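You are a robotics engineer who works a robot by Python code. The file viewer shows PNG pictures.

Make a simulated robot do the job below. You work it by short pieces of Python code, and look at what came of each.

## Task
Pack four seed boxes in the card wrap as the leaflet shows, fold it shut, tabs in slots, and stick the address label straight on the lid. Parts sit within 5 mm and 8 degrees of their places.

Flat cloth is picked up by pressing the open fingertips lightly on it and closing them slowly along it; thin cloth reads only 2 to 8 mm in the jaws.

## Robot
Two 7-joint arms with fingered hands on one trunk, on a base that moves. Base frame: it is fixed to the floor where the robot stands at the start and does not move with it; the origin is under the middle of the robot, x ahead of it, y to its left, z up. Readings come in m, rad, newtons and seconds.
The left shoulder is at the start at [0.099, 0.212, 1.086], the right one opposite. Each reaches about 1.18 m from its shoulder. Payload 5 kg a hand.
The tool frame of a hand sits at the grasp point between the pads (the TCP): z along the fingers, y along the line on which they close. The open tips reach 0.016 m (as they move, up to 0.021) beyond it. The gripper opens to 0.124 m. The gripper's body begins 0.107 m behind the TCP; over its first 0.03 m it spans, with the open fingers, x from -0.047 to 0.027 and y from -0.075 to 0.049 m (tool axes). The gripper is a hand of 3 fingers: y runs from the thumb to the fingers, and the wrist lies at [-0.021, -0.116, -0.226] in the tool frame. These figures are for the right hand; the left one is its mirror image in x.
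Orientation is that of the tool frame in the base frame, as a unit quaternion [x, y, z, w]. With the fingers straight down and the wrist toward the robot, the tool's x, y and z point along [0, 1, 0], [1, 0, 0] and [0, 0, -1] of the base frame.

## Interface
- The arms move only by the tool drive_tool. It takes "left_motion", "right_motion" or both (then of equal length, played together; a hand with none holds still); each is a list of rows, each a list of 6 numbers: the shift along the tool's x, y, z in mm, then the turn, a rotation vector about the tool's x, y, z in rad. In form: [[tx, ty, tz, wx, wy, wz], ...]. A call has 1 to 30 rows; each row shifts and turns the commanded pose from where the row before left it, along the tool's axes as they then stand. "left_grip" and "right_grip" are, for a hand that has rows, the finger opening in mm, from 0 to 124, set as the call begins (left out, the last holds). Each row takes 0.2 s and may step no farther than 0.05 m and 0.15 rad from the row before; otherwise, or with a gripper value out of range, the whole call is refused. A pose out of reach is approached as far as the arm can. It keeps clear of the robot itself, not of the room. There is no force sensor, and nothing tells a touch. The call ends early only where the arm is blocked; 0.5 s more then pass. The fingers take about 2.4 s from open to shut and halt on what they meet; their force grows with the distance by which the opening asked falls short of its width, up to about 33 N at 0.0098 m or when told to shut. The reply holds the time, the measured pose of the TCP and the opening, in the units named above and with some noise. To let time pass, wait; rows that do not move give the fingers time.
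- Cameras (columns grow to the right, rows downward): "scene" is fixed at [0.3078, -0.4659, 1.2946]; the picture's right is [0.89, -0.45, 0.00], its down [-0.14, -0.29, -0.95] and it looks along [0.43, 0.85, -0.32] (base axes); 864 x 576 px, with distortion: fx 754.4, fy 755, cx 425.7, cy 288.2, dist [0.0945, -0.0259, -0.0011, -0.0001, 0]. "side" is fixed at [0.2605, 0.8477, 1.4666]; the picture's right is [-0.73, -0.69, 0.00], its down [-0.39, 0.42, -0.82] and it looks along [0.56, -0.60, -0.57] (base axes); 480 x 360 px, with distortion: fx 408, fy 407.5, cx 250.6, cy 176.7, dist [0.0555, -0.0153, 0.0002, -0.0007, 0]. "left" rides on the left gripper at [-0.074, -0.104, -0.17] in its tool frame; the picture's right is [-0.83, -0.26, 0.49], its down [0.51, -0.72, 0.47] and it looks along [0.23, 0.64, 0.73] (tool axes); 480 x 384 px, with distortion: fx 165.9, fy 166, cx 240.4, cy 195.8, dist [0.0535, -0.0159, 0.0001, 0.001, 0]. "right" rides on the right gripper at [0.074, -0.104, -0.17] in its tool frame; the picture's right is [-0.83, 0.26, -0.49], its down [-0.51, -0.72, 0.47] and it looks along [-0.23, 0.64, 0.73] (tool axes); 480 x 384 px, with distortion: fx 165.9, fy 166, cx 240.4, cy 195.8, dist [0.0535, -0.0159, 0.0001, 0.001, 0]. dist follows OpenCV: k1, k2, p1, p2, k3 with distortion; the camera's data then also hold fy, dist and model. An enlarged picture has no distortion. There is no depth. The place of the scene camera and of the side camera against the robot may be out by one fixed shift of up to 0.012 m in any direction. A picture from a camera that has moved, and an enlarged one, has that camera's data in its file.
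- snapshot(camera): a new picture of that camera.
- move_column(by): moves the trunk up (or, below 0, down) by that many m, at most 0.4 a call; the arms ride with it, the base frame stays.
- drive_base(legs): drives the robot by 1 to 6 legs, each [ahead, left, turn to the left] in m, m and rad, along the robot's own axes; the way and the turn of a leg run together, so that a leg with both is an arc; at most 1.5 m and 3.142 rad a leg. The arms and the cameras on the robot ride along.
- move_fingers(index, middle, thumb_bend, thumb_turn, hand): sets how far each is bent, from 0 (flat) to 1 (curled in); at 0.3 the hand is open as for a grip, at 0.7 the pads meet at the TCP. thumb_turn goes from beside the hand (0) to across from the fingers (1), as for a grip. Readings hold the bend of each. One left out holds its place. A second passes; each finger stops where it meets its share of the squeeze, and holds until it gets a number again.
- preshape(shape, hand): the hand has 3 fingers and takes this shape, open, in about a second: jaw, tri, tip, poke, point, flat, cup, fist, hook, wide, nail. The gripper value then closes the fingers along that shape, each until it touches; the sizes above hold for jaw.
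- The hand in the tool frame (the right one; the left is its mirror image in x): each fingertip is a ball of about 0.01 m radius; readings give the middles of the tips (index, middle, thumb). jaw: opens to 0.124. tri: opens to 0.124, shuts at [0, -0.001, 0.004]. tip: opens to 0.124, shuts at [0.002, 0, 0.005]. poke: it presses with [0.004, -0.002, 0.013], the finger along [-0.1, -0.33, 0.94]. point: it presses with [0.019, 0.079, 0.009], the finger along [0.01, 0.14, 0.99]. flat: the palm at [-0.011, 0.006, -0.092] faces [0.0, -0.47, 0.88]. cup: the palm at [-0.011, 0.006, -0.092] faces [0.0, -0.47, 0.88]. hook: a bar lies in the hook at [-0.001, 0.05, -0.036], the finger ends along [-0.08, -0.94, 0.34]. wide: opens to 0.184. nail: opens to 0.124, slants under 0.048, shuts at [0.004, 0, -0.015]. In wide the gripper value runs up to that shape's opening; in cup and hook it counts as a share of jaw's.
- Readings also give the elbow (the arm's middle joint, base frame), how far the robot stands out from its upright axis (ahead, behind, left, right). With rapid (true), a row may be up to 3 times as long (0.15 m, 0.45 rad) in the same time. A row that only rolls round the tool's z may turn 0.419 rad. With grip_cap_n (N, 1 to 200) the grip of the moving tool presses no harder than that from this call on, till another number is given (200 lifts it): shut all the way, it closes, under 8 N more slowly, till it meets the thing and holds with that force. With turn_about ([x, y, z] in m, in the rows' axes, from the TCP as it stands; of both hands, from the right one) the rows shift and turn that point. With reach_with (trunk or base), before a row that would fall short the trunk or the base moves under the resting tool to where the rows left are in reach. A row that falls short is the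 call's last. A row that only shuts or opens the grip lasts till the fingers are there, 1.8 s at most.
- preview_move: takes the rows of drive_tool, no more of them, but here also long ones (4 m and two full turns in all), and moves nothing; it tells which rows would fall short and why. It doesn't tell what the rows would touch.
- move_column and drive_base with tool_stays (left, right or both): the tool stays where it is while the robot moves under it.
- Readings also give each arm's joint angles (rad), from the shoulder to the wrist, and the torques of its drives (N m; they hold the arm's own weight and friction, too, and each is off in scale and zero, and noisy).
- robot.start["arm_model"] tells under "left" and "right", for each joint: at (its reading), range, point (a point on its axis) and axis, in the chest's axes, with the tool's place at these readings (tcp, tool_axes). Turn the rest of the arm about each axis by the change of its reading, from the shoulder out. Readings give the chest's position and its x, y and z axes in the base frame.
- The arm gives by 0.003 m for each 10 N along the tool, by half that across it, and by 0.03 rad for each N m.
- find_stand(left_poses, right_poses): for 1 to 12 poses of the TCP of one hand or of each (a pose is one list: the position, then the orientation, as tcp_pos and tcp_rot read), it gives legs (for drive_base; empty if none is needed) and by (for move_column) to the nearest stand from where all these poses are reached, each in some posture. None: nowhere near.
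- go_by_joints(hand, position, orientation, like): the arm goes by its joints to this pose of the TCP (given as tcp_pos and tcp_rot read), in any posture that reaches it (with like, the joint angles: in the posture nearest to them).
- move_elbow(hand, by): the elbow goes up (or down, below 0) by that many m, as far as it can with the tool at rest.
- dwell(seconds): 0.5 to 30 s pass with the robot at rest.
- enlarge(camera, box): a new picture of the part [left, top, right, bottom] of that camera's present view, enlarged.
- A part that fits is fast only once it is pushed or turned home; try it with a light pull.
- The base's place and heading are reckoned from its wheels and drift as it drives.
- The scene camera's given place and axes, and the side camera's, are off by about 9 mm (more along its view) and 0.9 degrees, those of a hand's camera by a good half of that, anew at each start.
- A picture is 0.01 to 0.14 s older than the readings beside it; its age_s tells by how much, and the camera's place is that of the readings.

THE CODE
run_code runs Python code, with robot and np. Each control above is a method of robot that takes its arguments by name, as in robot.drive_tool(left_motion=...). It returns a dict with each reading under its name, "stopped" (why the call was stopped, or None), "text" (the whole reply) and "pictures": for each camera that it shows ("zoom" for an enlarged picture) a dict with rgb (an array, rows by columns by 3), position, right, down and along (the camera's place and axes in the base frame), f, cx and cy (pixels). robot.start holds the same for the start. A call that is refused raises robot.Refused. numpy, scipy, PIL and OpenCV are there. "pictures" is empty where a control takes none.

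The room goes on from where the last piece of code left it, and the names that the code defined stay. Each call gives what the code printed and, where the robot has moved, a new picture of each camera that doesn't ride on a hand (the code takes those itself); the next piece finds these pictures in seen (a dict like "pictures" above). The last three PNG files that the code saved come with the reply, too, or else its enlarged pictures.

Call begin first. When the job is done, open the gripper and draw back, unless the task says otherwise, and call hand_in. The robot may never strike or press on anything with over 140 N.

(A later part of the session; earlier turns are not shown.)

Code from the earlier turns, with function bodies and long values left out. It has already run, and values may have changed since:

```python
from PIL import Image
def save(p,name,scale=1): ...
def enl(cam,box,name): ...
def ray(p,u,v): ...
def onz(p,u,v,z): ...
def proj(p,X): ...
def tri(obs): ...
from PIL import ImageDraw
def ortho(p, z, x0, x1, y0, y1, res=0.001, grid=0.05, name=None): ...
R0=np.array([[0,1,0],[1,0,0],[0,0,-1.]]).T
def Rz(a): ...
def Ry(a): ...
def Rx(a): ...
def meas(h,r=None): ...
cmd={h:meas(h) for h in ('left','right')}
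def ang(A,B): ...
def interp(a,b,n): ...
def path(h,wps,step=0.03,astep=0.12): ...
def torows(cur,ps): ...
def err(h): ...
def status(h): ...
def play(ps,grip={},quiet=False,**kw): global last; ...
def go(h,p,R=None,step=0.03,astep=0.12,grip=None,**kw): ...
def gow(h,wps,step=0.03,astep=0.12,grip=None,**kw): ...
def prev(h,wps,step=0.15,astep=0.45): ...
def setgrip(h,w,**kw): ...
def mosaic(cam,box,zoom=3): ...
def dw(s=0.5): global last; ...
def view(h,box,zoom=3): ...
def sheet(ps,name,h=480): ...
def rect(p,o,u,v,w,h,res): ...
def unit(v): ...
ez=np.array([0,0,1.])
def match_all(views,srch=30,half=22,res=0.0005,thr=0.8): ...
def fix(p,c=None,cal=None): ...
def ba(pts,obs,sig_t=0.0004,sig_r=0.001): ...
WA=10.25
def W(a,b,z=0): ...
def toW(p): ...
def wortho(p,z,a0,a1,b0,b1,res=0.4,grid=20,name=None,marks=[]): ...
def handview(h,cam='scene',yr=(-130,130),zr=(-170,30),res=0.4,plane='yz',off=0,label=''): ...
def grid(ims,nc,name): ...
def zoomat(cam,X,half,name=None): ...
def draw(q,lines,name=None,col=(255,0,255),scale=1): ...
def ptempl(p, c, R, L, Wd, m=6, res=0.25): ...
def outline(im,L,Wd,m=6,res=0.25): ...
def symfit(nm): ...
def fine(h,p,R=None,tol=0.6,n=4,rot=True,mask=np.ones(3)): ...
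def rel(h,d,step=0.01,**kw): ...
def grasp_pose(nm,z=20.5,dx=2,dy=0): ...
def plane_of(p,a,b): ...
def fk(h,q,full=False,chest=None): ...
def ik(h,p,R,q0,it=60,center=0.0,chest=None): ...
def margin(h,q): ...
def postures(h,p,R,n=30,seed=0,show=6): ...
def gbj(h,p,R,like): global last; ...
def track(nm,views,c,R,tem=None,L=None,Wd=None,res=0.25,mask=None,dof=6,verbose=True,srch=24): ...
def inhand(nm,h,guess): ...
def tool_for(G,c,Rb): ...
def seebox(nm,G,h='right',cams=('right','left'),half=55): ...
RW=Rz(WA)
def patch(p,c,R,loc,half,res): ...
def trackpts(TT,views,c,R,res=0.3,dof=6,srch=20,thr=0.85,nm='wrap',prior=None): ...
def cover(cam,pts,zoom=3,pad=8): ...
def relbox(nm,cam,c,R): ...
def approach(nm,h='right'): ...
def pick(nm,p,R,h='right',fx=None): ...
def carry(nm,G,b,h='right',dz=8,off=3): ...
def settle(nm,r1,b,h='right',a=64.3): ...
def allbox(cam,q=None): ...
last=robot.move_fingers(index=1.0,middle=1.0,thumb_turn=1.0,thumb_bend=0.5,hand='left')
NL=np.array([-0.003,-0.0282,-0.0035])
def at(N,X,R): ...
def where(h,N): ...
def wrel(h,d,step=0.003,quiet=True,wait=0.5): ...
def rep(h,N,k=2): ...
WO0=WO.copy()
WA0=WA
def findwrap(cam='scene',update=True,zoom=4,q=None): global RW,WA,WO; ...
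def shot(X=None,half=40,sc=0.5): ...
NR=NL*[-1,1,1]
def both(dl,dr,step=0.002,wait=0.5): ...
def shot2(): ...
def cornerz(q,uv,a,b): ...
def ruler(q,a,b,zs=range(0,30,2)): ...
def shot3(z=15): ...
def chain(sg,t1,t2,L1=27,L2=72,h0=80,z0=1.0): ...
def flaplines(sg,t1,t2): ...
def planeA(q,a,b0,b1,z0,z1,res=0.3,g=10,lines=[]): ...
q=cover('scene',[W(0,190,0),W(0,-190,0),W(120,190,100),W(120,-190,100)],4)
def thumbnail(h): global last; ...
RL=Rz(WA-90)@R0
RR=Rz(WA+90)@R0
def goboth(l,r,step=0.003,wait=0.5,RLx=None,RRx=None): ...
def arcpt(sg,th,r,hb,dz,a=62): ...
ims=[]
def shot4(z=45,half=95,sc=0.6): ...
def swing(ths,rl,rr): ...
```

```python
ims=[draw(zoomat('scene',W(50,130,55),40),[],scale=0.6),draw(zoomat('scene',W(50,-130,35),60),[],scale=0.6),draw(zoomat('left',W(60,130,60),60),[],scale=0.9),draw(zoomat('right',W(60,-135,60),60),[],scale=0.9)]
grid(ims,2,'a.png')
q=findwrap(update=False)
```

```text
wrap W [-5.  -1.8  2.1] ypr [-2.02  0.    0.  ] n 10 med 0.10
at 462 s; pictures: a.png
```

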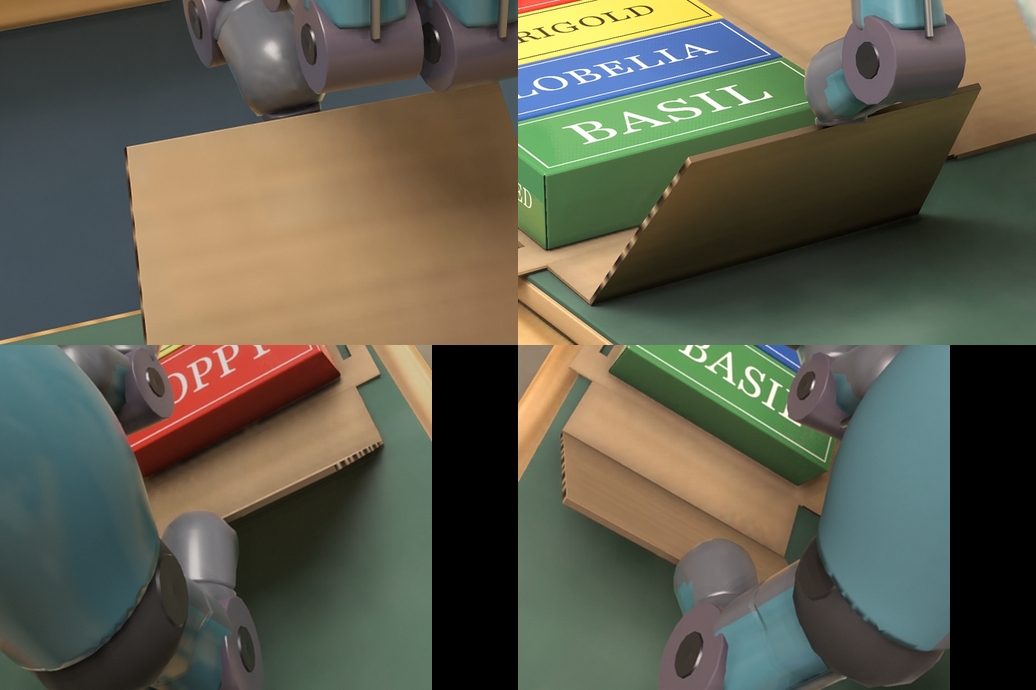

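```python
ims=[]
L=[arcpt(1,t,67.5,105,0) for t in(74,82,90)]
def rp(t): return (63,-(109+72*np.cos(np.radians(t)))+16.5,1.5+72*np.sin(np.radians(t)))
goboth(L[:1],[rp(66)]);goboth(L[1:],[rp(78),rp(90)]);shot4(55)
dw(2)
goboth([(62,105,85)],[(63,-95,92)],step=0.003);dw(1);shot4(55)
grid(ims,2,'a.png')
q=findwrap()
q=cover('scene',[W(0,190,0),W(0,-190,0),W(120,190,100),W(120,-190,100)],4)
planeA(q,19,-200,200,-10,100,res=0.4).save('b.png')
```

```text
cmd [ 62.  123.6  64.9] meas [ 61.3 124.   66.6] tip [ -3.  -35.2 -17.7] tq [21.8 28.2 16.8 -0.6  0.6  0.8 -0.6]
cmd [  63.  -121.8   67.3] meas [  61.9 -123.2   71.5] tip [ 10.8 -48.1 -12.1] tq [27.9 -5.9 17.9  2.4  0.9  0.8  0.1]
cmd [ 62.  105.   67.5] meas [ 62.4 104.7  67. ] tip [ -3.5 -34.6 -16. ] tq [25.6 29.8 18.9 -0.6  0.7  0.7 -0.5]
cmd [ 63.  -92.5  73.5] meas [ 61.5 -93.6  75.5] tip [ 10.1 -46.6 -13. ] tq [28.9 -4.1 21.1  2.7  1.   0.1  0.2]
cmd [ 62. 105.  85.] meas [ 61.1 104.5  83.5] tip [ -3.5 -34.6 -16. ] tq [25.6 28.  18.8 -1.   0.6  0.6 -0.6]
cmd [ 63. -95.  92.] meas [ 62.  -95.7  92.5] tip [ 10.7 -47.3 -12.7] tq [31.6 -4.4 24.7  2.3  1.   0.4  0.2]
wrap W [-5.  -1.3  2.1] ypr [-2.22  0.    0.  ] n 10 med 0.10
wrap now [ -6.3 -13.6   0. ] -3.02
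at 473 s; pictures: scene, side, a.png, b.png
```

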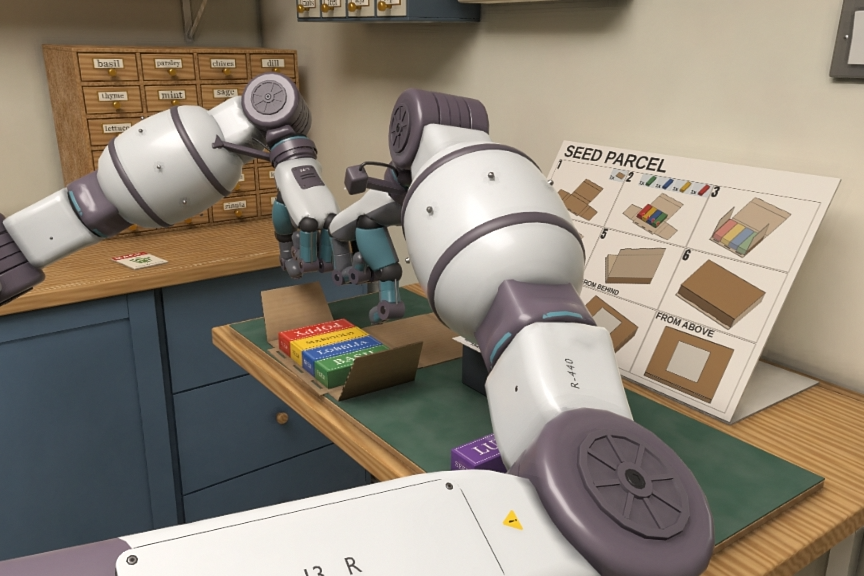

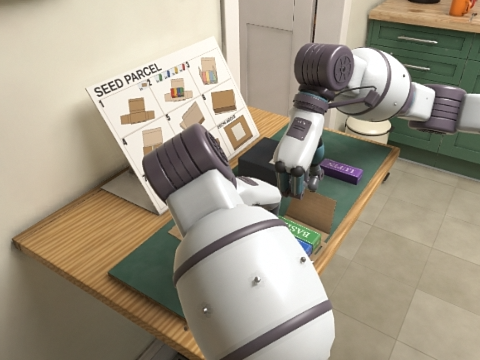

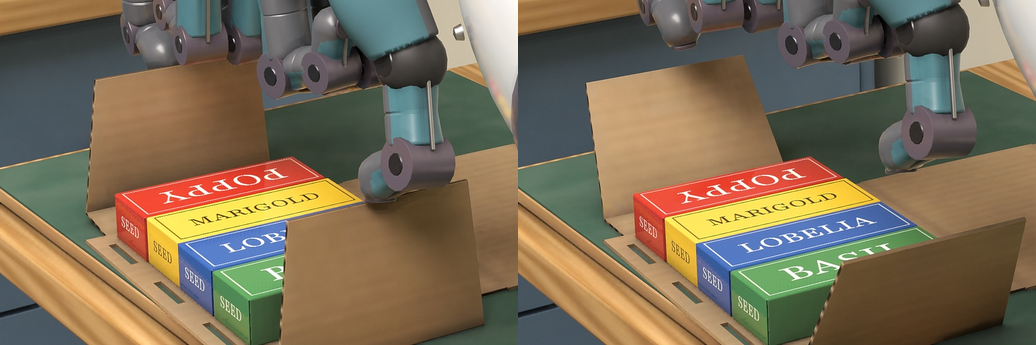

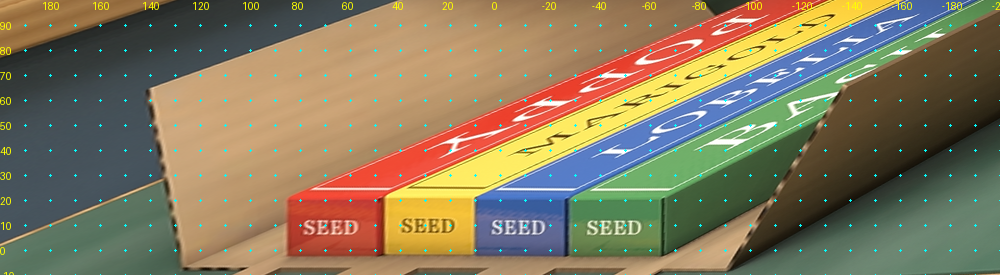

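```python
RL=Rz(WA-90)@R0;RR=Rz(WA+90)@R0
goboth([(60,215,100)],[(56,-215,100)],step=0.015)
thumbnail('right')
KL=np.array([0.0,0.027,-0.037]);KR=KL.copy()
def gob(NL_,NR_,l,r,step=0.004,wait=0.5,RLx=None,RRx=None):
    a=[at(NL_,W(*x),RL if RLx is None else RLx) for x in l];b=[at(NR_,W(*x),RR if RRx is None else RRx) for x in r]
    pl,pr=[],[];cl,cr=cmd['left'],cmd['right']
    for x,y in zip(a,b):
        n=max(1,int(np.ceil(max(np.linalg.norm(x[0]-cl[0]),np.linalg.norm(y[0]-cr[0]))/step)),int(np.ceil(max(ang(cl[1],x[1]),ang(cr[1],y[1]))/0.1)))
        pl+=interp(cl,x,n);pr+=interp(cr,y,n);cl,cr=x,y
    play({'left':pl,'right':pr},quiet=True)
    if wait: dw(wait)
    print('L',where('left',NL_),'R',where('right',NR_))
def toW0(p): return (Rz(WA0).T@(np.array(p)-WO0).T).T*1000
print('right knuckle in start frame',toW0(W(56,-168,40)),'thumb back',toW0(W(56,-168-105,15)))
gob(KL,KR,[(60,168,120)],[(54,-166,120)],step=0.01)
gob(KL,KR,[(60,168,42)],[(54,-166,42)],step=0.01)
ims=[];shot4(40,130,0.8);ims.append(draw(zoomat('side',W(60,-200,40),60),[],scale=1.2));grid(ims,2,'a.png')
```

```text
cmd [ 60. 215. 100.] meas [ 60.5 214.9  99.2] tip [ -3.5 -34.6 -16. ] tq [24.6 31.7 18.2 -0.4  0.6  0.3 -0.4]
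cmd [  56. -215.  100.] meas [  55.2 -215.1   99.1] tip [ 10.7 -47.3 -12.7] tq [31.7 -3.4 24.2  1.6  1.   0.3  0.2]
right [[0.0077, -0.0083, -0.0599], [-0.0144, -0.0077, -0.0691], [0.0025, -0.0352, -0.0163]] [0.95, 1.0, 0.44, 1.0]
right knuckle in start frame [  40.7584 -184.3645   40.    ] thumb back [  35.2301 -289.2189   15.    ]
L [ 60.2 168.1 120.7] R [  52.9 -166.6  119.4]
L [ 60.2 169.1  39.9] R [  54.1 -166.4   41.3]
at 492 s; pictures: scene, side, a.png
```

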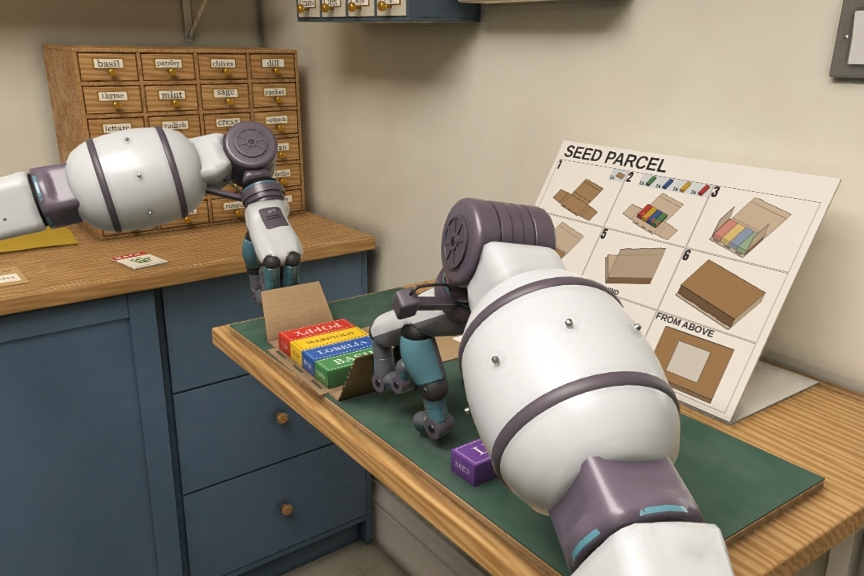

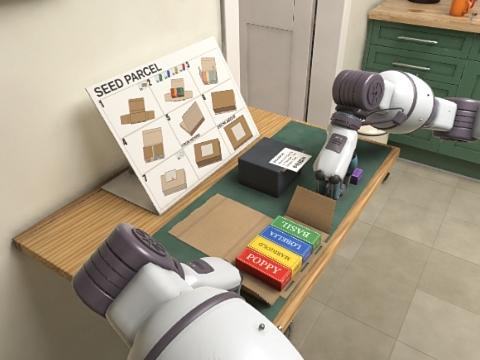

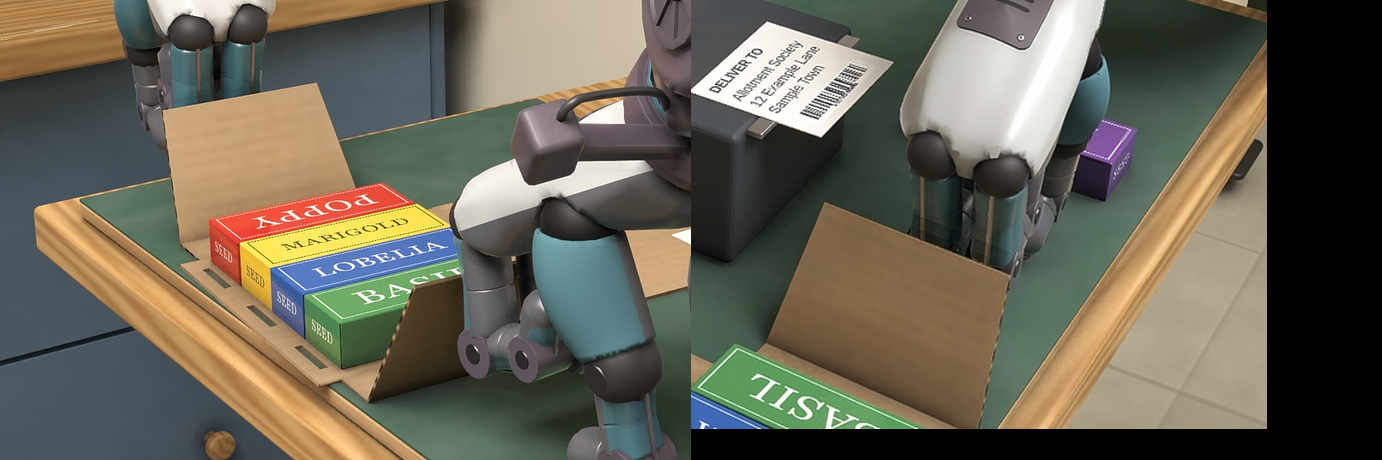

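```python
def sym(pts,al=62,ar=58,**k): gob(KL,KR,[(al,b,z) for b,z in pts],[(ar,-b,z) for b,z in pts],**k)
ims=[]
sym([(153,40),(135,50),(120,56)]);shot4(45,110,0.6)
sym([(107,59)]);shot4(45,110,0.6)
sym([(95,62),(83,64)]);shot4(45,110,0.6)
grid(ims,2,'a.png')
```

```text
L [ 62.6 121.1  54.5] R [  57.6 -120.4   57.5]
L [ 62.3 107.6  56.8] R [  58.5 -106.9   59.3]
L [61.4 85.8 63.2] R [ 57.7 -83.8  64.4]
at 502 s; pictures: scene, side, a.png
```

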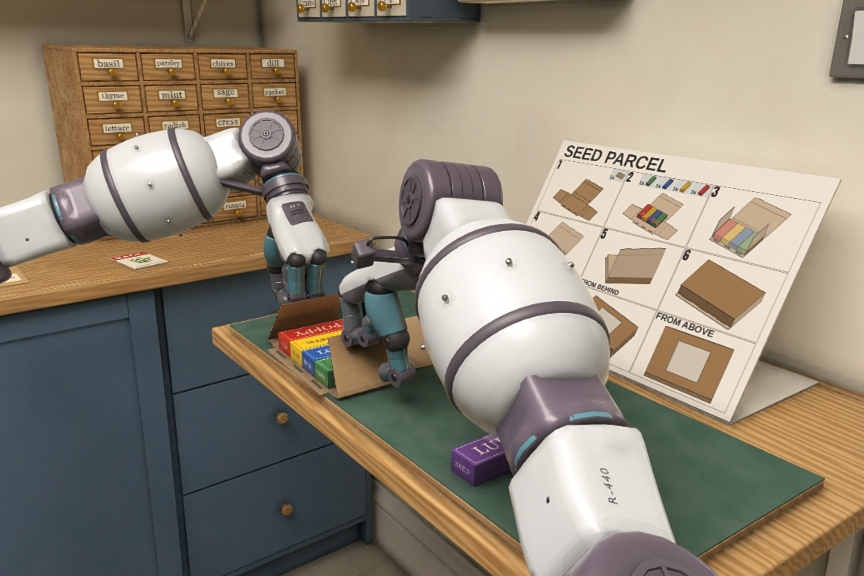

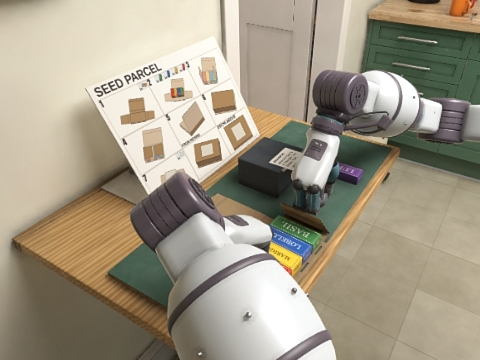

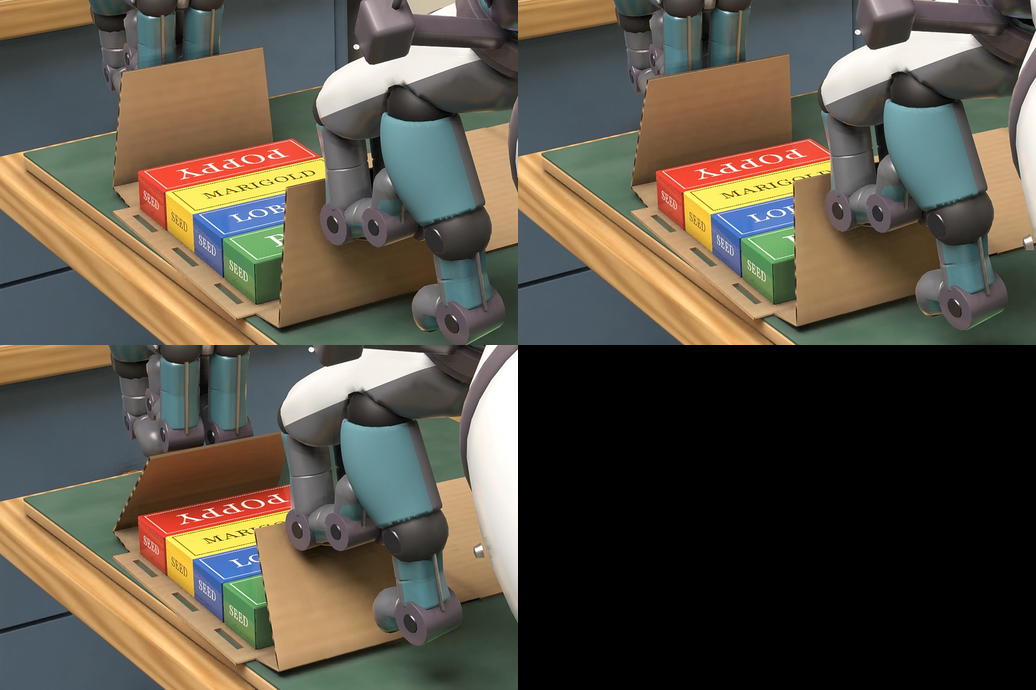

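```python
def front(name='a.png',b0=-150,b1=150,z1=100,res=0.3):
    q=cover('scene',[W(0,b1,0),W(0,b0,0),W(30,b1,z1),W(30,b0,z1)],5)
    a=planeA(q,11,b0,b1,-10,min(z1,45),res=res);b=planeA(q,19,b0,b1,20,z1,res=res)
    S=Image.new('RGB',(a.width,a.height+b.height));S.paste(b,(0,0));S.paste(a,(0,b.height));S.save(name);return q
front('a.png')
sym([(110,70),(150,70)],step=0.006);dw(1)
findwrap()
front('b.png');
```

```text
L [ 63.2 148.9  69.5] R [  58.2 -150.8   69.8]
wrap W [-0.  -0.   2.1] ypr [-0.02  0.    0.  ] n 10 med 0.10
wrap now [ -6.3 -13.7   0. ] -3.04
at 506 s; pictures: scene, side, a.png, b.png
```

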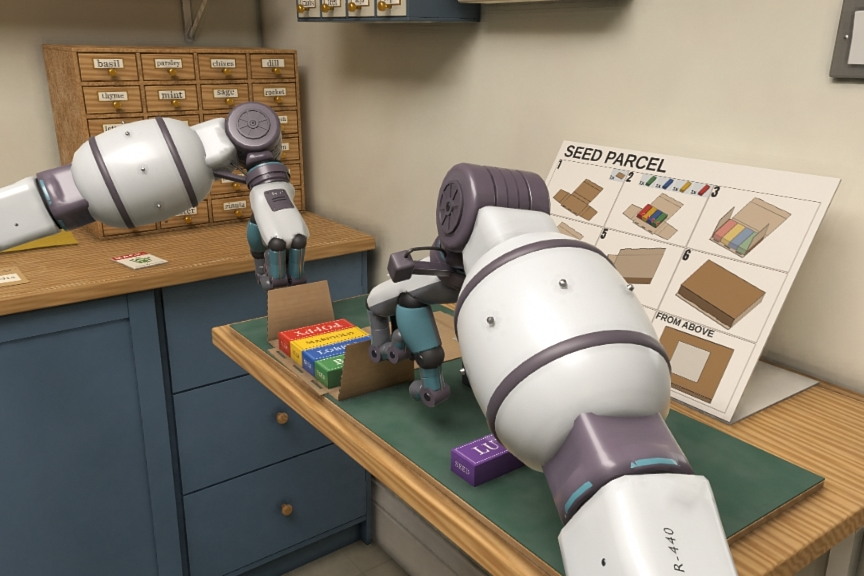

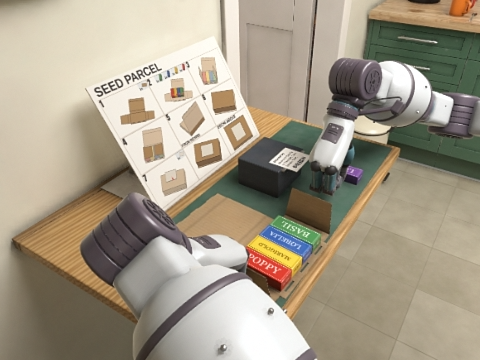

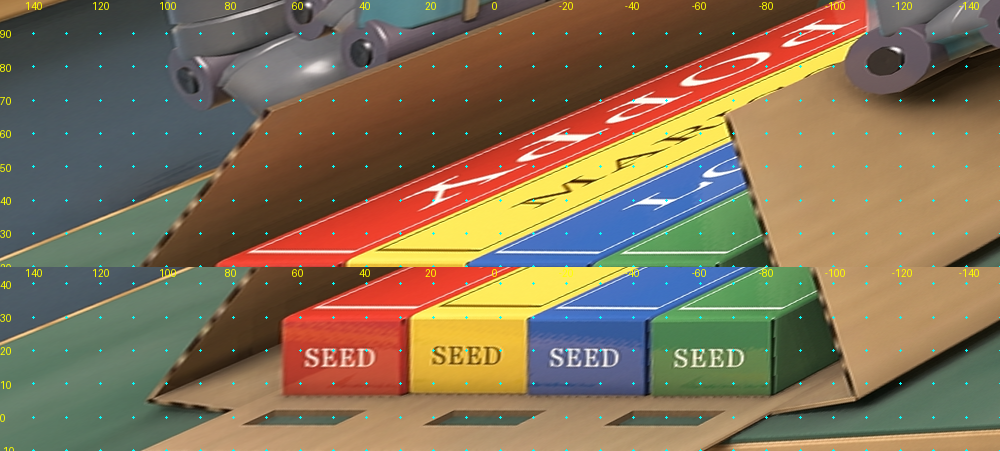

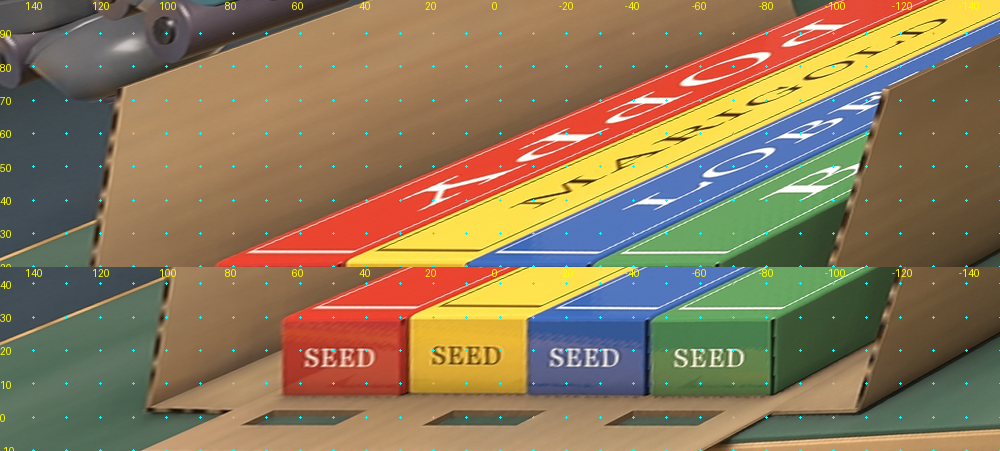

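```python
RL=Rz(WA-90)@R0;RR=Rz(WA+90)@R0
TK=np.array([0,-0.064,-0.021])
def kp(th): t=np.radians(th);return (107+62*np.cos(t)-12*np.sin(t),1+62*np.sin(t)+12*np.cos(t))
ims=[]
for h,sg,R in(('left',1,RL),('right',-1,RR)):
    c=toW(cmd[h][0]+R@TK)
    gow(h,[at(TK,W(60,c[1],115),R),at(TK,W(60,sg*92,115),R)],step=0.015,quiet=True)
    gow(h,[at(TK,W(60,sg*92,64),R)],step=0.008,quiet=True)
    gow(h,[at(TK,W(60,sg*kp(t)[0],kp(t)[1]),R) for t in(84,72,60,48,40,34)],step=0.004,quiet=True);dw();print(where(h,TK))
    shot4(45,110,0.5)
    gow(h,[at(TK,W(60,sg*kp(t)[0],kp(t)[1]),R) for t in(48,62,75)]+[at(TK,W(60,sg*112,115),R)],step=0.006,quiet=True)
    gow(h,[at(TK,W(60,sg*240,125),R)],step=0.02,quiet=True)
grid(ims,2,'a.png')
findwrap();front('b.png',res=0.4);
```

```text
[ 60.5 152.1  45.3]
[  60.3 -151.9   46.3]
wrap W [-0.  -0.   2.1] ypr [0.02 0.   0.  ] n 10 med 0.09
wrap now [ -6.3 -13.7   0. ] -3.02
at 538 s; pictures: scene, side, a.png, b.png
```

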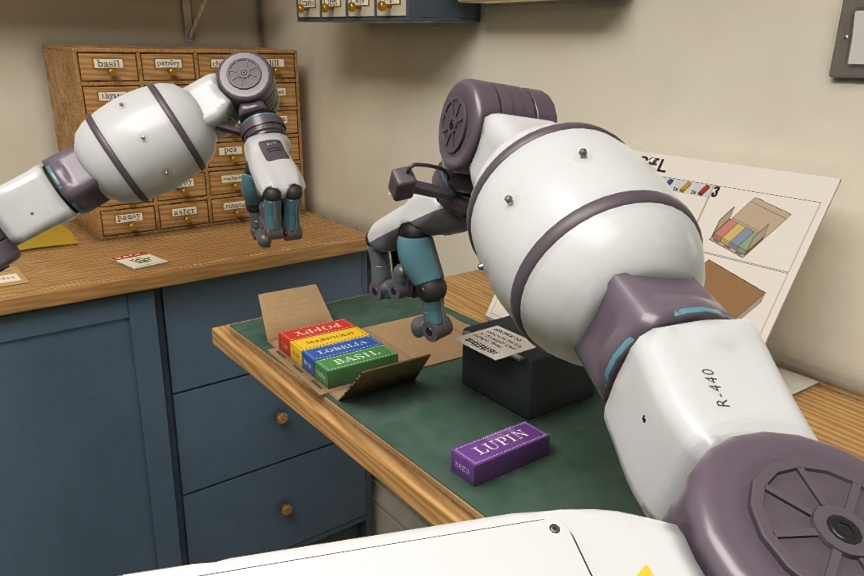

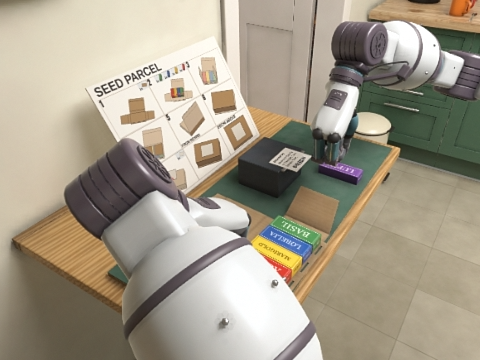

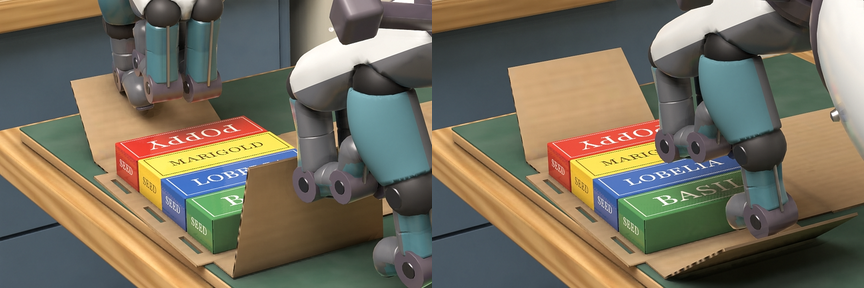

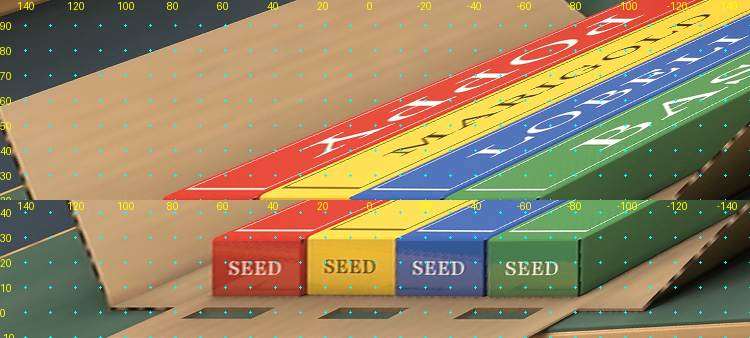

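```python
last=robot.preshape(shape='jaw',hand='left');dw(1.5)
last=robot.preshape(shape='jaw',hand='right');dw(1.5)
PIN=np.array([0,0,0.0045])
def Rside(sg,lean): return RW@Rx(sg*lean)@Rz(-sg*90)@R0
def pinpose(sg,t1,t2,d=53.5,a=62):
    p=chain(sg,t1,t2,L2=d)[2];return at(PIN,W(a,sg*p[0],p[1]),Rside(sg,max(0,t1+t2-105)))
def t2of(t1): return 69-21*t1/98
prev('left',[at(PIN,W(62,126,110),Rside(1,0))]+[pinpose(1,t,t2of(t)) for t in (0,30,60,80,98)])
prev('right',[at(PIN,W(62,-126,110),Rside(-1,0))]+[pinpose(-1,t,t2of(t)) for t in (0,30,60,80,98)])
gow('left',[at(PIN,W(62,126,110),Rside(1,0))],step=0.02,grip=70,quiet=True);dw(1.5)
gow('left',[pinpose(1,0,69)],step=0.008,quiet=True);dw();print(where('left',PIN))
ims=[];shot4(45,110,0.5)
setgrip('left',0,grip_cap_n=8);dw();print(last['left_fingertips']);shot4(45,110,0.5)
gow('left',[pinpose(1,t,t2of(t)) for t in(8,16,24,32)],step=0.003,quiet=True);dw();print(where('left',PIN),chain(1,32,t2of(32)));shot4(45,110,0.5)
grid(ims,3,'a.png');front('b.png',res=0.4);
```

```text
every row is in reach
left fingertips at the last pose, as now bent (base frame): [[0.599, 0.374, 0.902], [0.623, 0.378, 0.902], [0.594, 0.482, 0.998]]
every row is in reach
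right fingertips at the last pose, as now bent (base frame): [[0.593, 0.416, 0.903], [0.617, 0.418, 0.903], [0.616, 0.311, 0.998]]
[ 62.1 128.3  50.3]
left t=552.6 pos [0.59   0.5242 0.9479] err mm [0.6 2.7 1.3] deg [-0.1 -0.   0.1] w 0.0 q [ 1.18  1.36 -0.19  1.7   2.05 -1.7  -1.11]
[[-0.0081, 0.0066, 0.0063], [0.0153, 0.0076, 0.004], [-0.0002, -0.0135, 0.003]]
[60.9 99.7 69. ] (array([80.,  1.]), array([102.8973,  15.3078]), array([97.6958, 87.1197]))
at 557 s; pictures: scene, side, a.png, b.png
```

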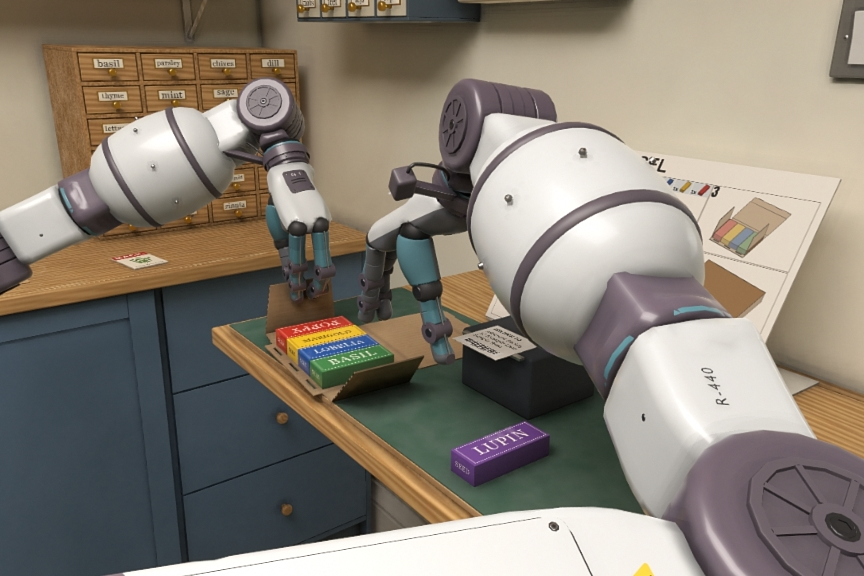

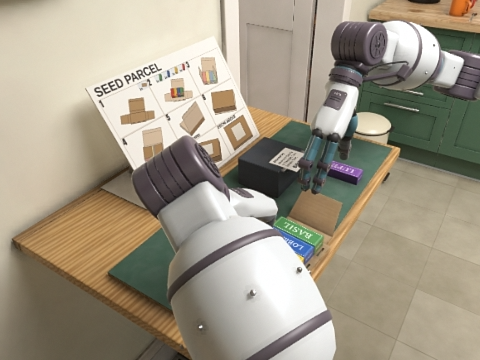

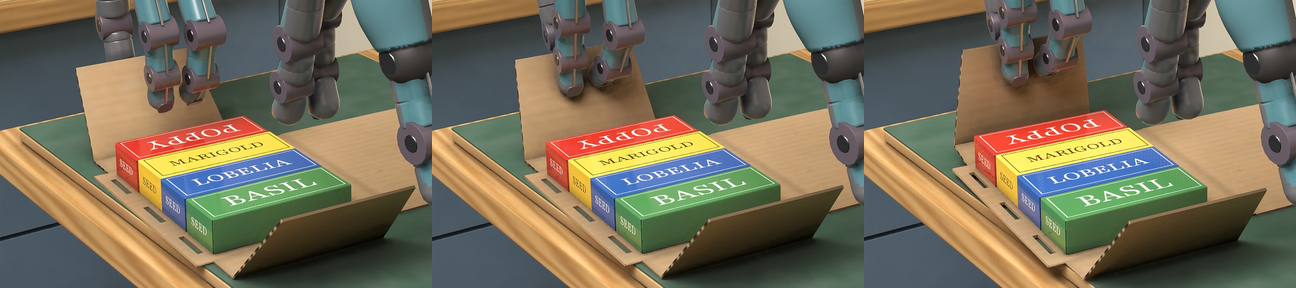

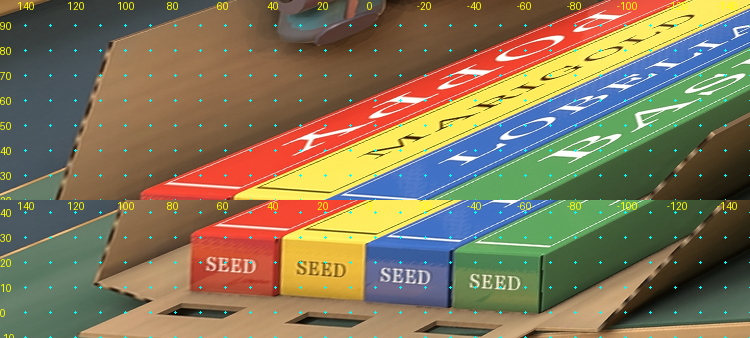

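```python
def boxposes(q,dof=6):
    out=[]
    for nm,b in NOM.items():
        t=track(nm,[q],W(*b,26),RW,dof=dof,srch=50);out.append(t)
    return out
NOM={'green':(64.3,-55.8),'blue':(64.3,-18.1),'yellow':(64.8,19.0),'red':(64.4,56.1)}
q=cover('scene',[W(-5,90),W(-5,-185),W(120,90,26),W(120,-185)],4)
boxposes(q);save(q,'a.png',0.8)
gow('left',[pinpose(1,t,t2of(t)) for t in(24,16,8,0)],step=0.003,quiet=True);dw()
q=findwrap(update=False);
```

```text
green W [ 58.3 -55.   26.9] yaw/pitch/roll [-1.02  0.12  1.83] n Counter({0: 30}) rms 0.02
blue W [ 59.2 -17.8  28.3] yaw/pitch/roll [-1.55  0.11  1.84] n Counter({0: 20}) rms 0.02
yellow W [60.8 19.4 29.4] yaw/pitch/roll [-1.7   0.06  1.98] n Counter({0: 13}) rms 0.03
red W [59.9 53.8 31.8] yaw/pitch/roll [-1.16  0.18  1.82] n Counter({0: 31}) rms 0.04
wrap W [-6.6  7.6  2.1] ypr [-1.93  0.    0.  ] n 6 med 0.08
at 560 s; pictures: scene, side, a.png
```

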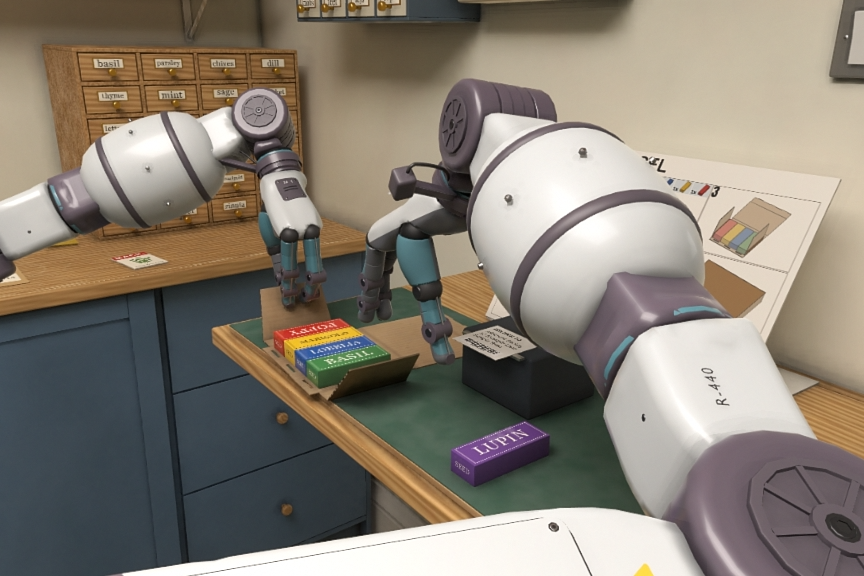

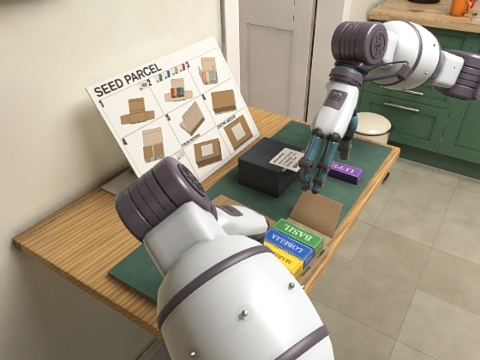

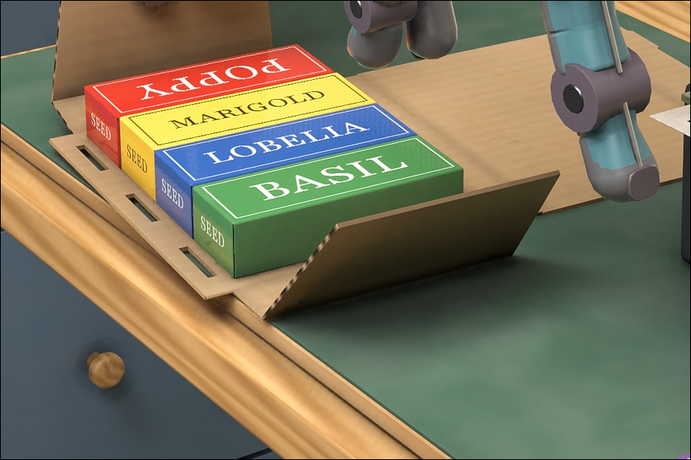

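```python
setgrip('left',70,quiet=True);dw()
q=findwrap();q=findwrap(q=q);boxposes(q,3)
RR=Rside(-1,0)
TIP=np.array([0,0,0.0165])
gow('right',[at(TIP,W(60,-170,130),RR),at(TIP,W(145,-5,130),RR)],step=0.02,grip=80,quiet=True)
gow('right',[at(TIP,W(145,-5,8),RR)],step=0.012,quiet=True);dw()
def tips(h): return (np.array(last[h+'_fingertips'])*1000).round(1).tolist()
def tq(h): return np.array(last[h+'_joint torques'])
def force(h,t0):
    _,_,ps,ax=fk(h,last[h+'_joint angles'],True);a=meas(h)[0];J=np.cross(ax,a-ps)
    return (RW.T@np.linalg.lstsq(J,t0-tq(h),rcond=None)[0]).round(1)
t0=tq('right');print(where('right',TIP),tips('right'))
for i in range(4):
    wrel('right',[0,0,-2.5]);print(toW(cmd['right'][0]+RR@TIP).round(1),where('right',TIP),tips('right'),force('right',t0))
```

```text
wrap W [-6.6  7.6  2.1] ypr [-1.94  0.    0.  ] n 6 med 0.07
wrap now [-12.6  -5.8   0. ] -4.95
wrap W [ 0.  -0.   2.1] ypr [-0.  0.  0.] n 6 med 0.07
wrap now [-12.6  -5.8   0. ] -4.95
green W [ 64.4 -55.6  26. ] yaw/pitch/roll [0.32 0.   0.  ] n Counter({0: 30}) rms 0.03
blue W [ 64.4 -18.   26. ] yaw/pitch/roll [-0.23  0.    0.  ] n Counter({0: 20}) rms 0.03
yellow W [64.9 19.  26. ] yaw/pitch/roll [-0.3  0.   0. ] n Counter({0: 13}) rms 0.03
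red W [64.4 56.3 26. ] yaw/pitch/roll [-0.05  0.    0.  ] n Counter({0: 31}) rms 0.04
[146.2  -6.7   9.5] [[8.3, 50.1, 4.7], [-16.5, 49.6, 5.3], [-0.6, -51.0, 3.5]]
[145.   -5.    5.5] [144.8  -6.8   5.6] [[8.3, 50.1, 4.7], [-16.5, 49.6, 5.3], [-0.6, -51.0, 3.5]] [ 0.5 -0.3 -0.4]
[145.  -5.   3.] [145.7  -6.5   3.8] [[8.3, 50.1, 4.7], [-16.5, 49.6, 5.3], [-0.6, -51.0, 3.5]] [-0.5 -1.4 -0.5]
[145.   -5.    0.5] [144.3  -5.6   3.2] [[8.3, 50.1, 4.7], [-16.5, 49.6, 5.3], [-0.6, -51.0, 3.5]] [-0.1 -0.2  2.6]
[145.  -5.  -2.] [142.7  -5.3   1.8] [[8.3, 50.1, 4.7], [-15.9, 49.0, 5.2], [-1.3, -51.0, 4.5]] [-0.4 -0.4  6.3]
at 573 s; pictures: scene, side, 904_zoom.png
```

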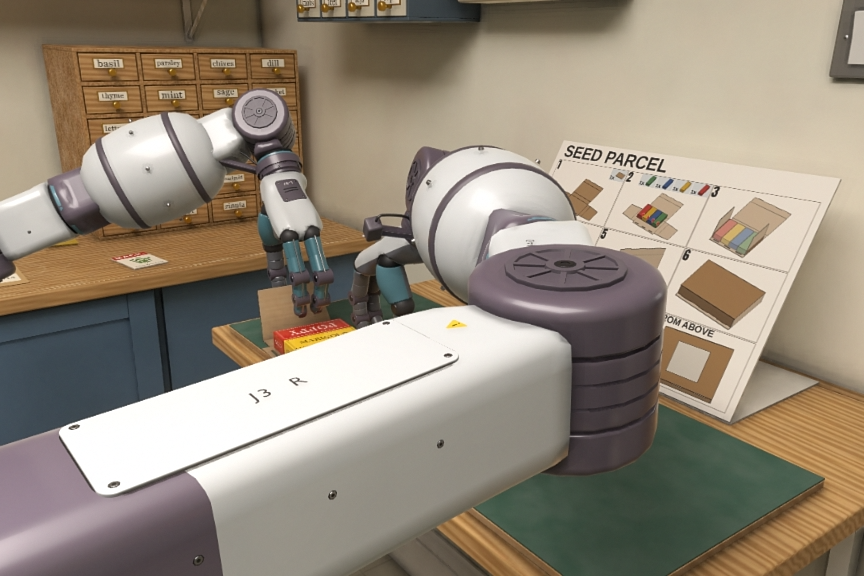

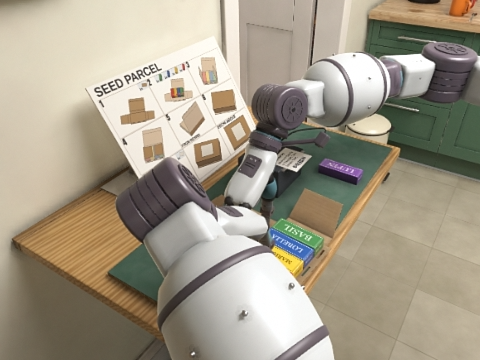

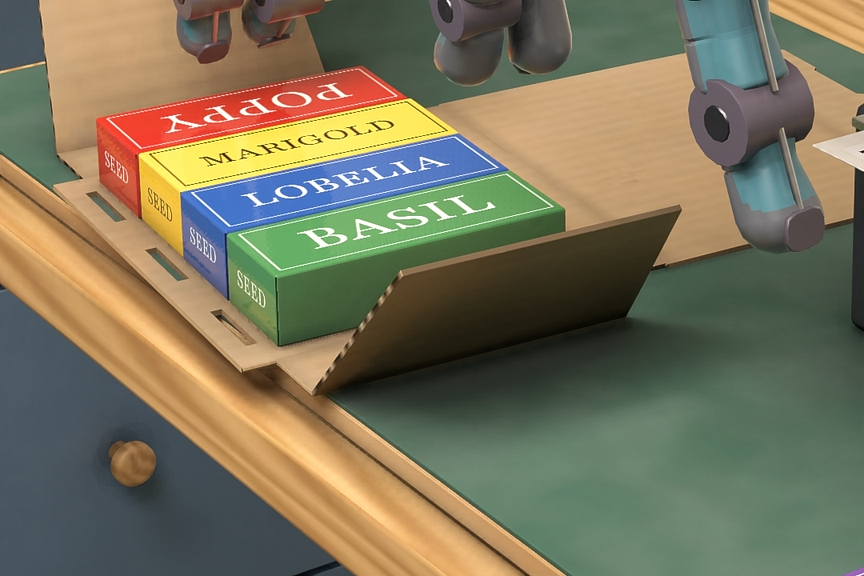

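```python
wrel('right',[0,0,-2.5]);print(where('right',TIP),force('right',t0))
def pinpose(sg,t1,t2,d=53.5,a=62,db=0):
    p=chain(sg,t1,t2,L2=d)[2];R=Rside(sg,max(0,t1+t2-105));return at(PIN+[0,-0.002,0],W(a,sg*p[0]+db,p[1]),R)
gow('left',[pinpose(1,0,69)],step=0.004,quiet=True);dw()
setgrip('left',0,grip_cap_n=8,quiet=True);dw();print(tips('left'));tl=tq('left')
ims=[]
def look(sg,t1,t2,cam,half=75,sc=0.9,X=None):
    q=zoomat(cam,W(30,sg*85,30) if X is None else X,half);return draw(q,flaplines(sg,t1,t2)+[[W(0,81,2),W(0,-81,2)]],scale=sc)
ims+=[look(1,0,69,'left'),look(1,0,69,'right',55)]
gow('left',[pinpose(1,t,t2of(t)) for t in(8,16,24,32,40)],step=0.003,quiet=True);dw();print(where('left',PIN),force('left',tl),tips('left'))
ims+=[look(1,40,t2of(40),'left'),look(1,40,t2of(40),'right',55)]
grid(ims,2,'a.png')
```

```text
[144.1  -5.2   1.4] [-0.5 -0.  11.3]
[[-8.1, 7.8, 6.2], [16.4, 7.3, 4.2], [0.5, -13.2, 4.4]]
[61.6 89.6 71.5] [-3.7  6.8 -1.1] [[-8.1, 5.8, 6.7], [15.1, 8.7, 4.1], [0.7, -12.8, 2.8]]
at 584 s; pictures: scene, side, a.png
```

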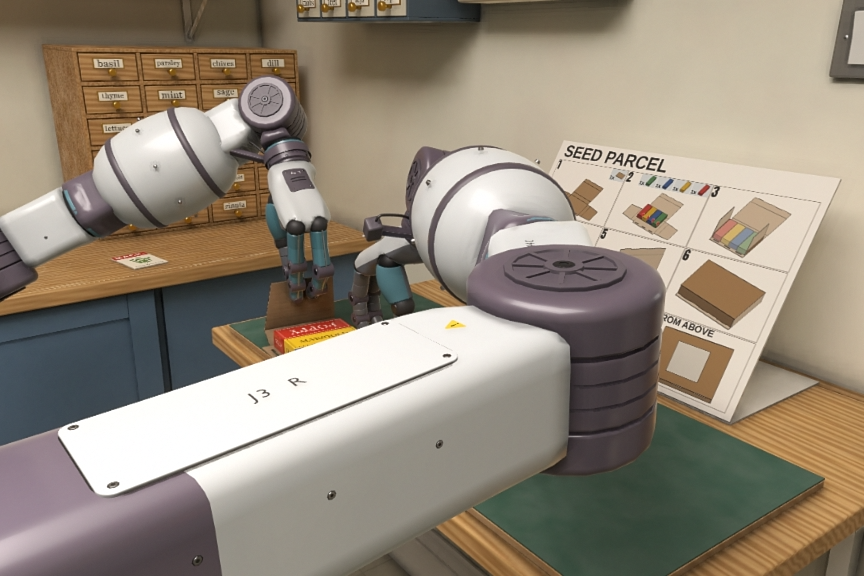

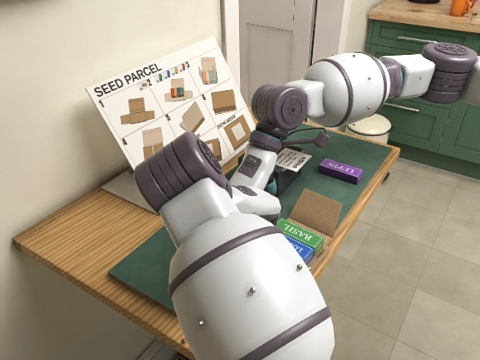

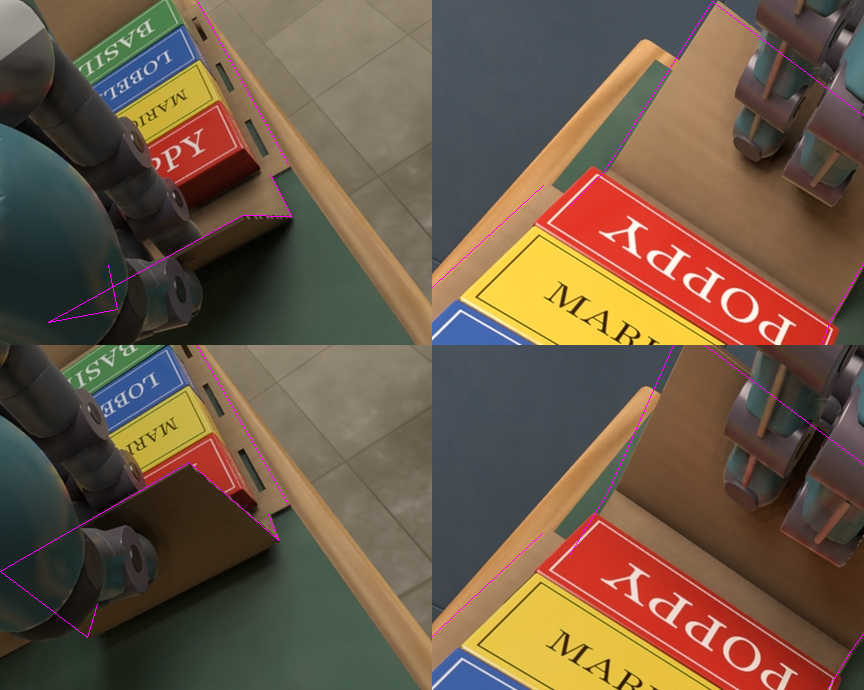

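```python
ims=[]
for ts in((48,56,65),(72,79,85)):
    gow('left',[pinpose(1,t,t2of(t)) for t in ts],step=0.003,astep=0.04,quiet=True);dw();t=ts[-1];print(where('left',PIN),chain(1,t,t2of(t),L2=53.5)[2],tips('left'))
    ims+=[look(1,t,t2of(t),'left',60,X=W(20,65,30)),look(1,t,t2of(t),'right',60,X=W(20,65,30))]
grid(ims,2,'a.png')
```

```text
[61.5 63.4 71.5] [64.603  71.7693] [[-8.9, 5.8, 6.3], [15.1, 8.7, 4.1], [-0.2, -11.6, 3.8]]
[61.7 43.2 63.4] [44.0078 65.2052] [[-8.6, 4.9, 4.7], [15.3, 7.7, 3.8], [-0.4, -11.7, 3.8]]
at 590 s; pictures: scene, side, a.png
```

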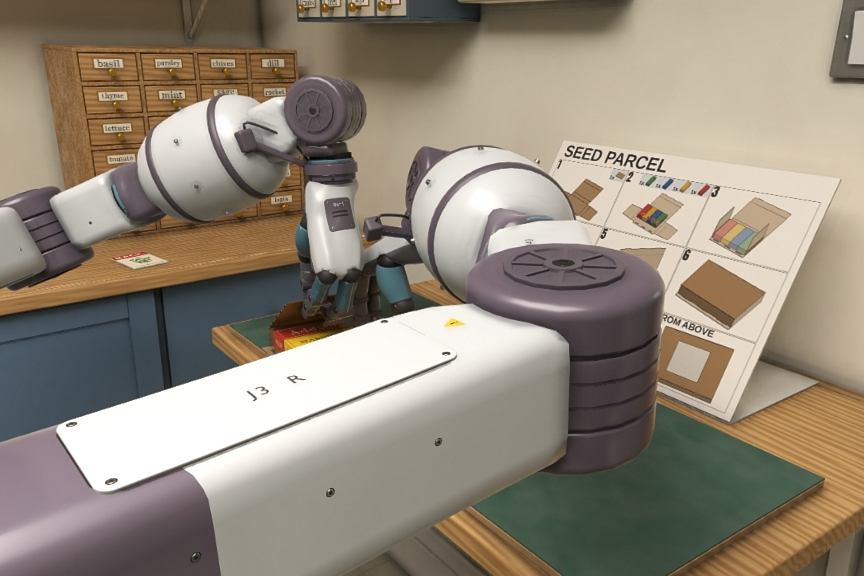

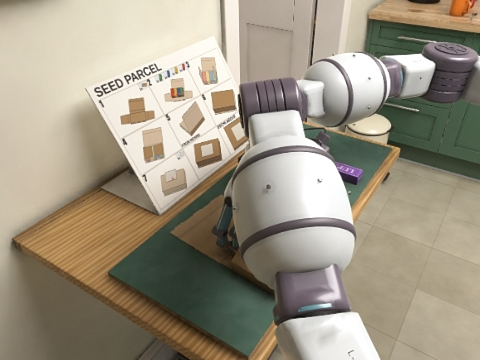

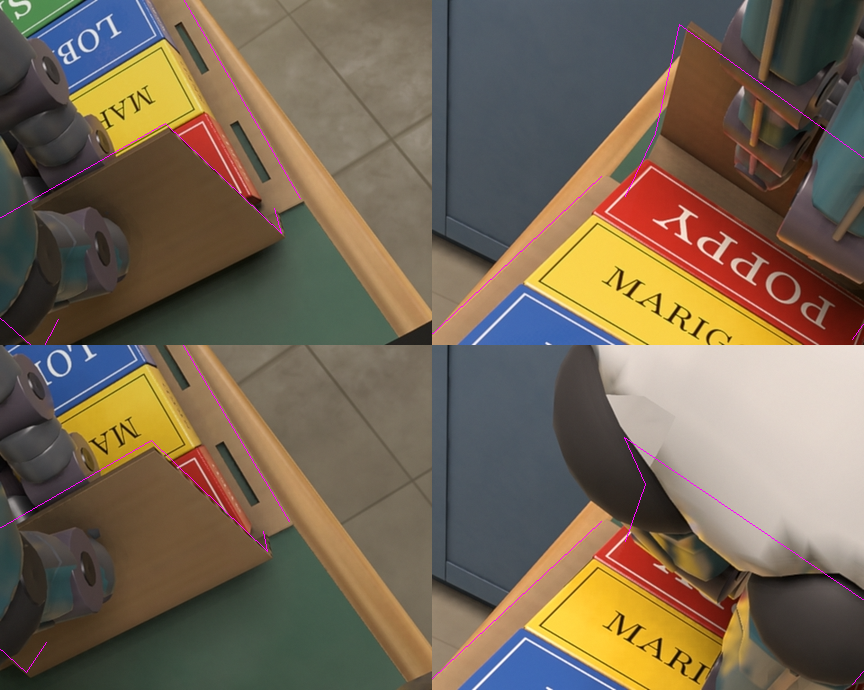

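```python
def pinpose(sg,t1,t2,d=53.5,a=62,db=0):
    p=chain(sg,t1,t2,L2=d)[2];R=Rside(sg,min(36,max(0,t1+t2-105)));return at(PIN+[0,-0.002,0],W(a,sg*p[0]+db,p[1]),R)
gow('left',[pinpose(1,t,t2of(t)) for t in (90,94,98)],step=0.002,astep=0.04,quiet=True);dw();t=98;print(where('left',PIN),chain(1,t,t2of(t),L2=53.5)[2],tips('left'))
q=zoomat('scene',W(11,70,25),30);ims=[planeA(q,11,40,110,-5,50,res=0.14,g=5),look(1,t,t2of(t),'left',45,X=W(20,65,30))]
grid(ims,2,'a.png')
```

```text
[61.1 31.8 57. ] [31.8888 57.6541] [[-8.6, 4.9, 4.7], [15.3, 7.7, 3.8], [-0.4, -11.7, 3.8]]
at 592 s; pictures: scene, side, a.png
```

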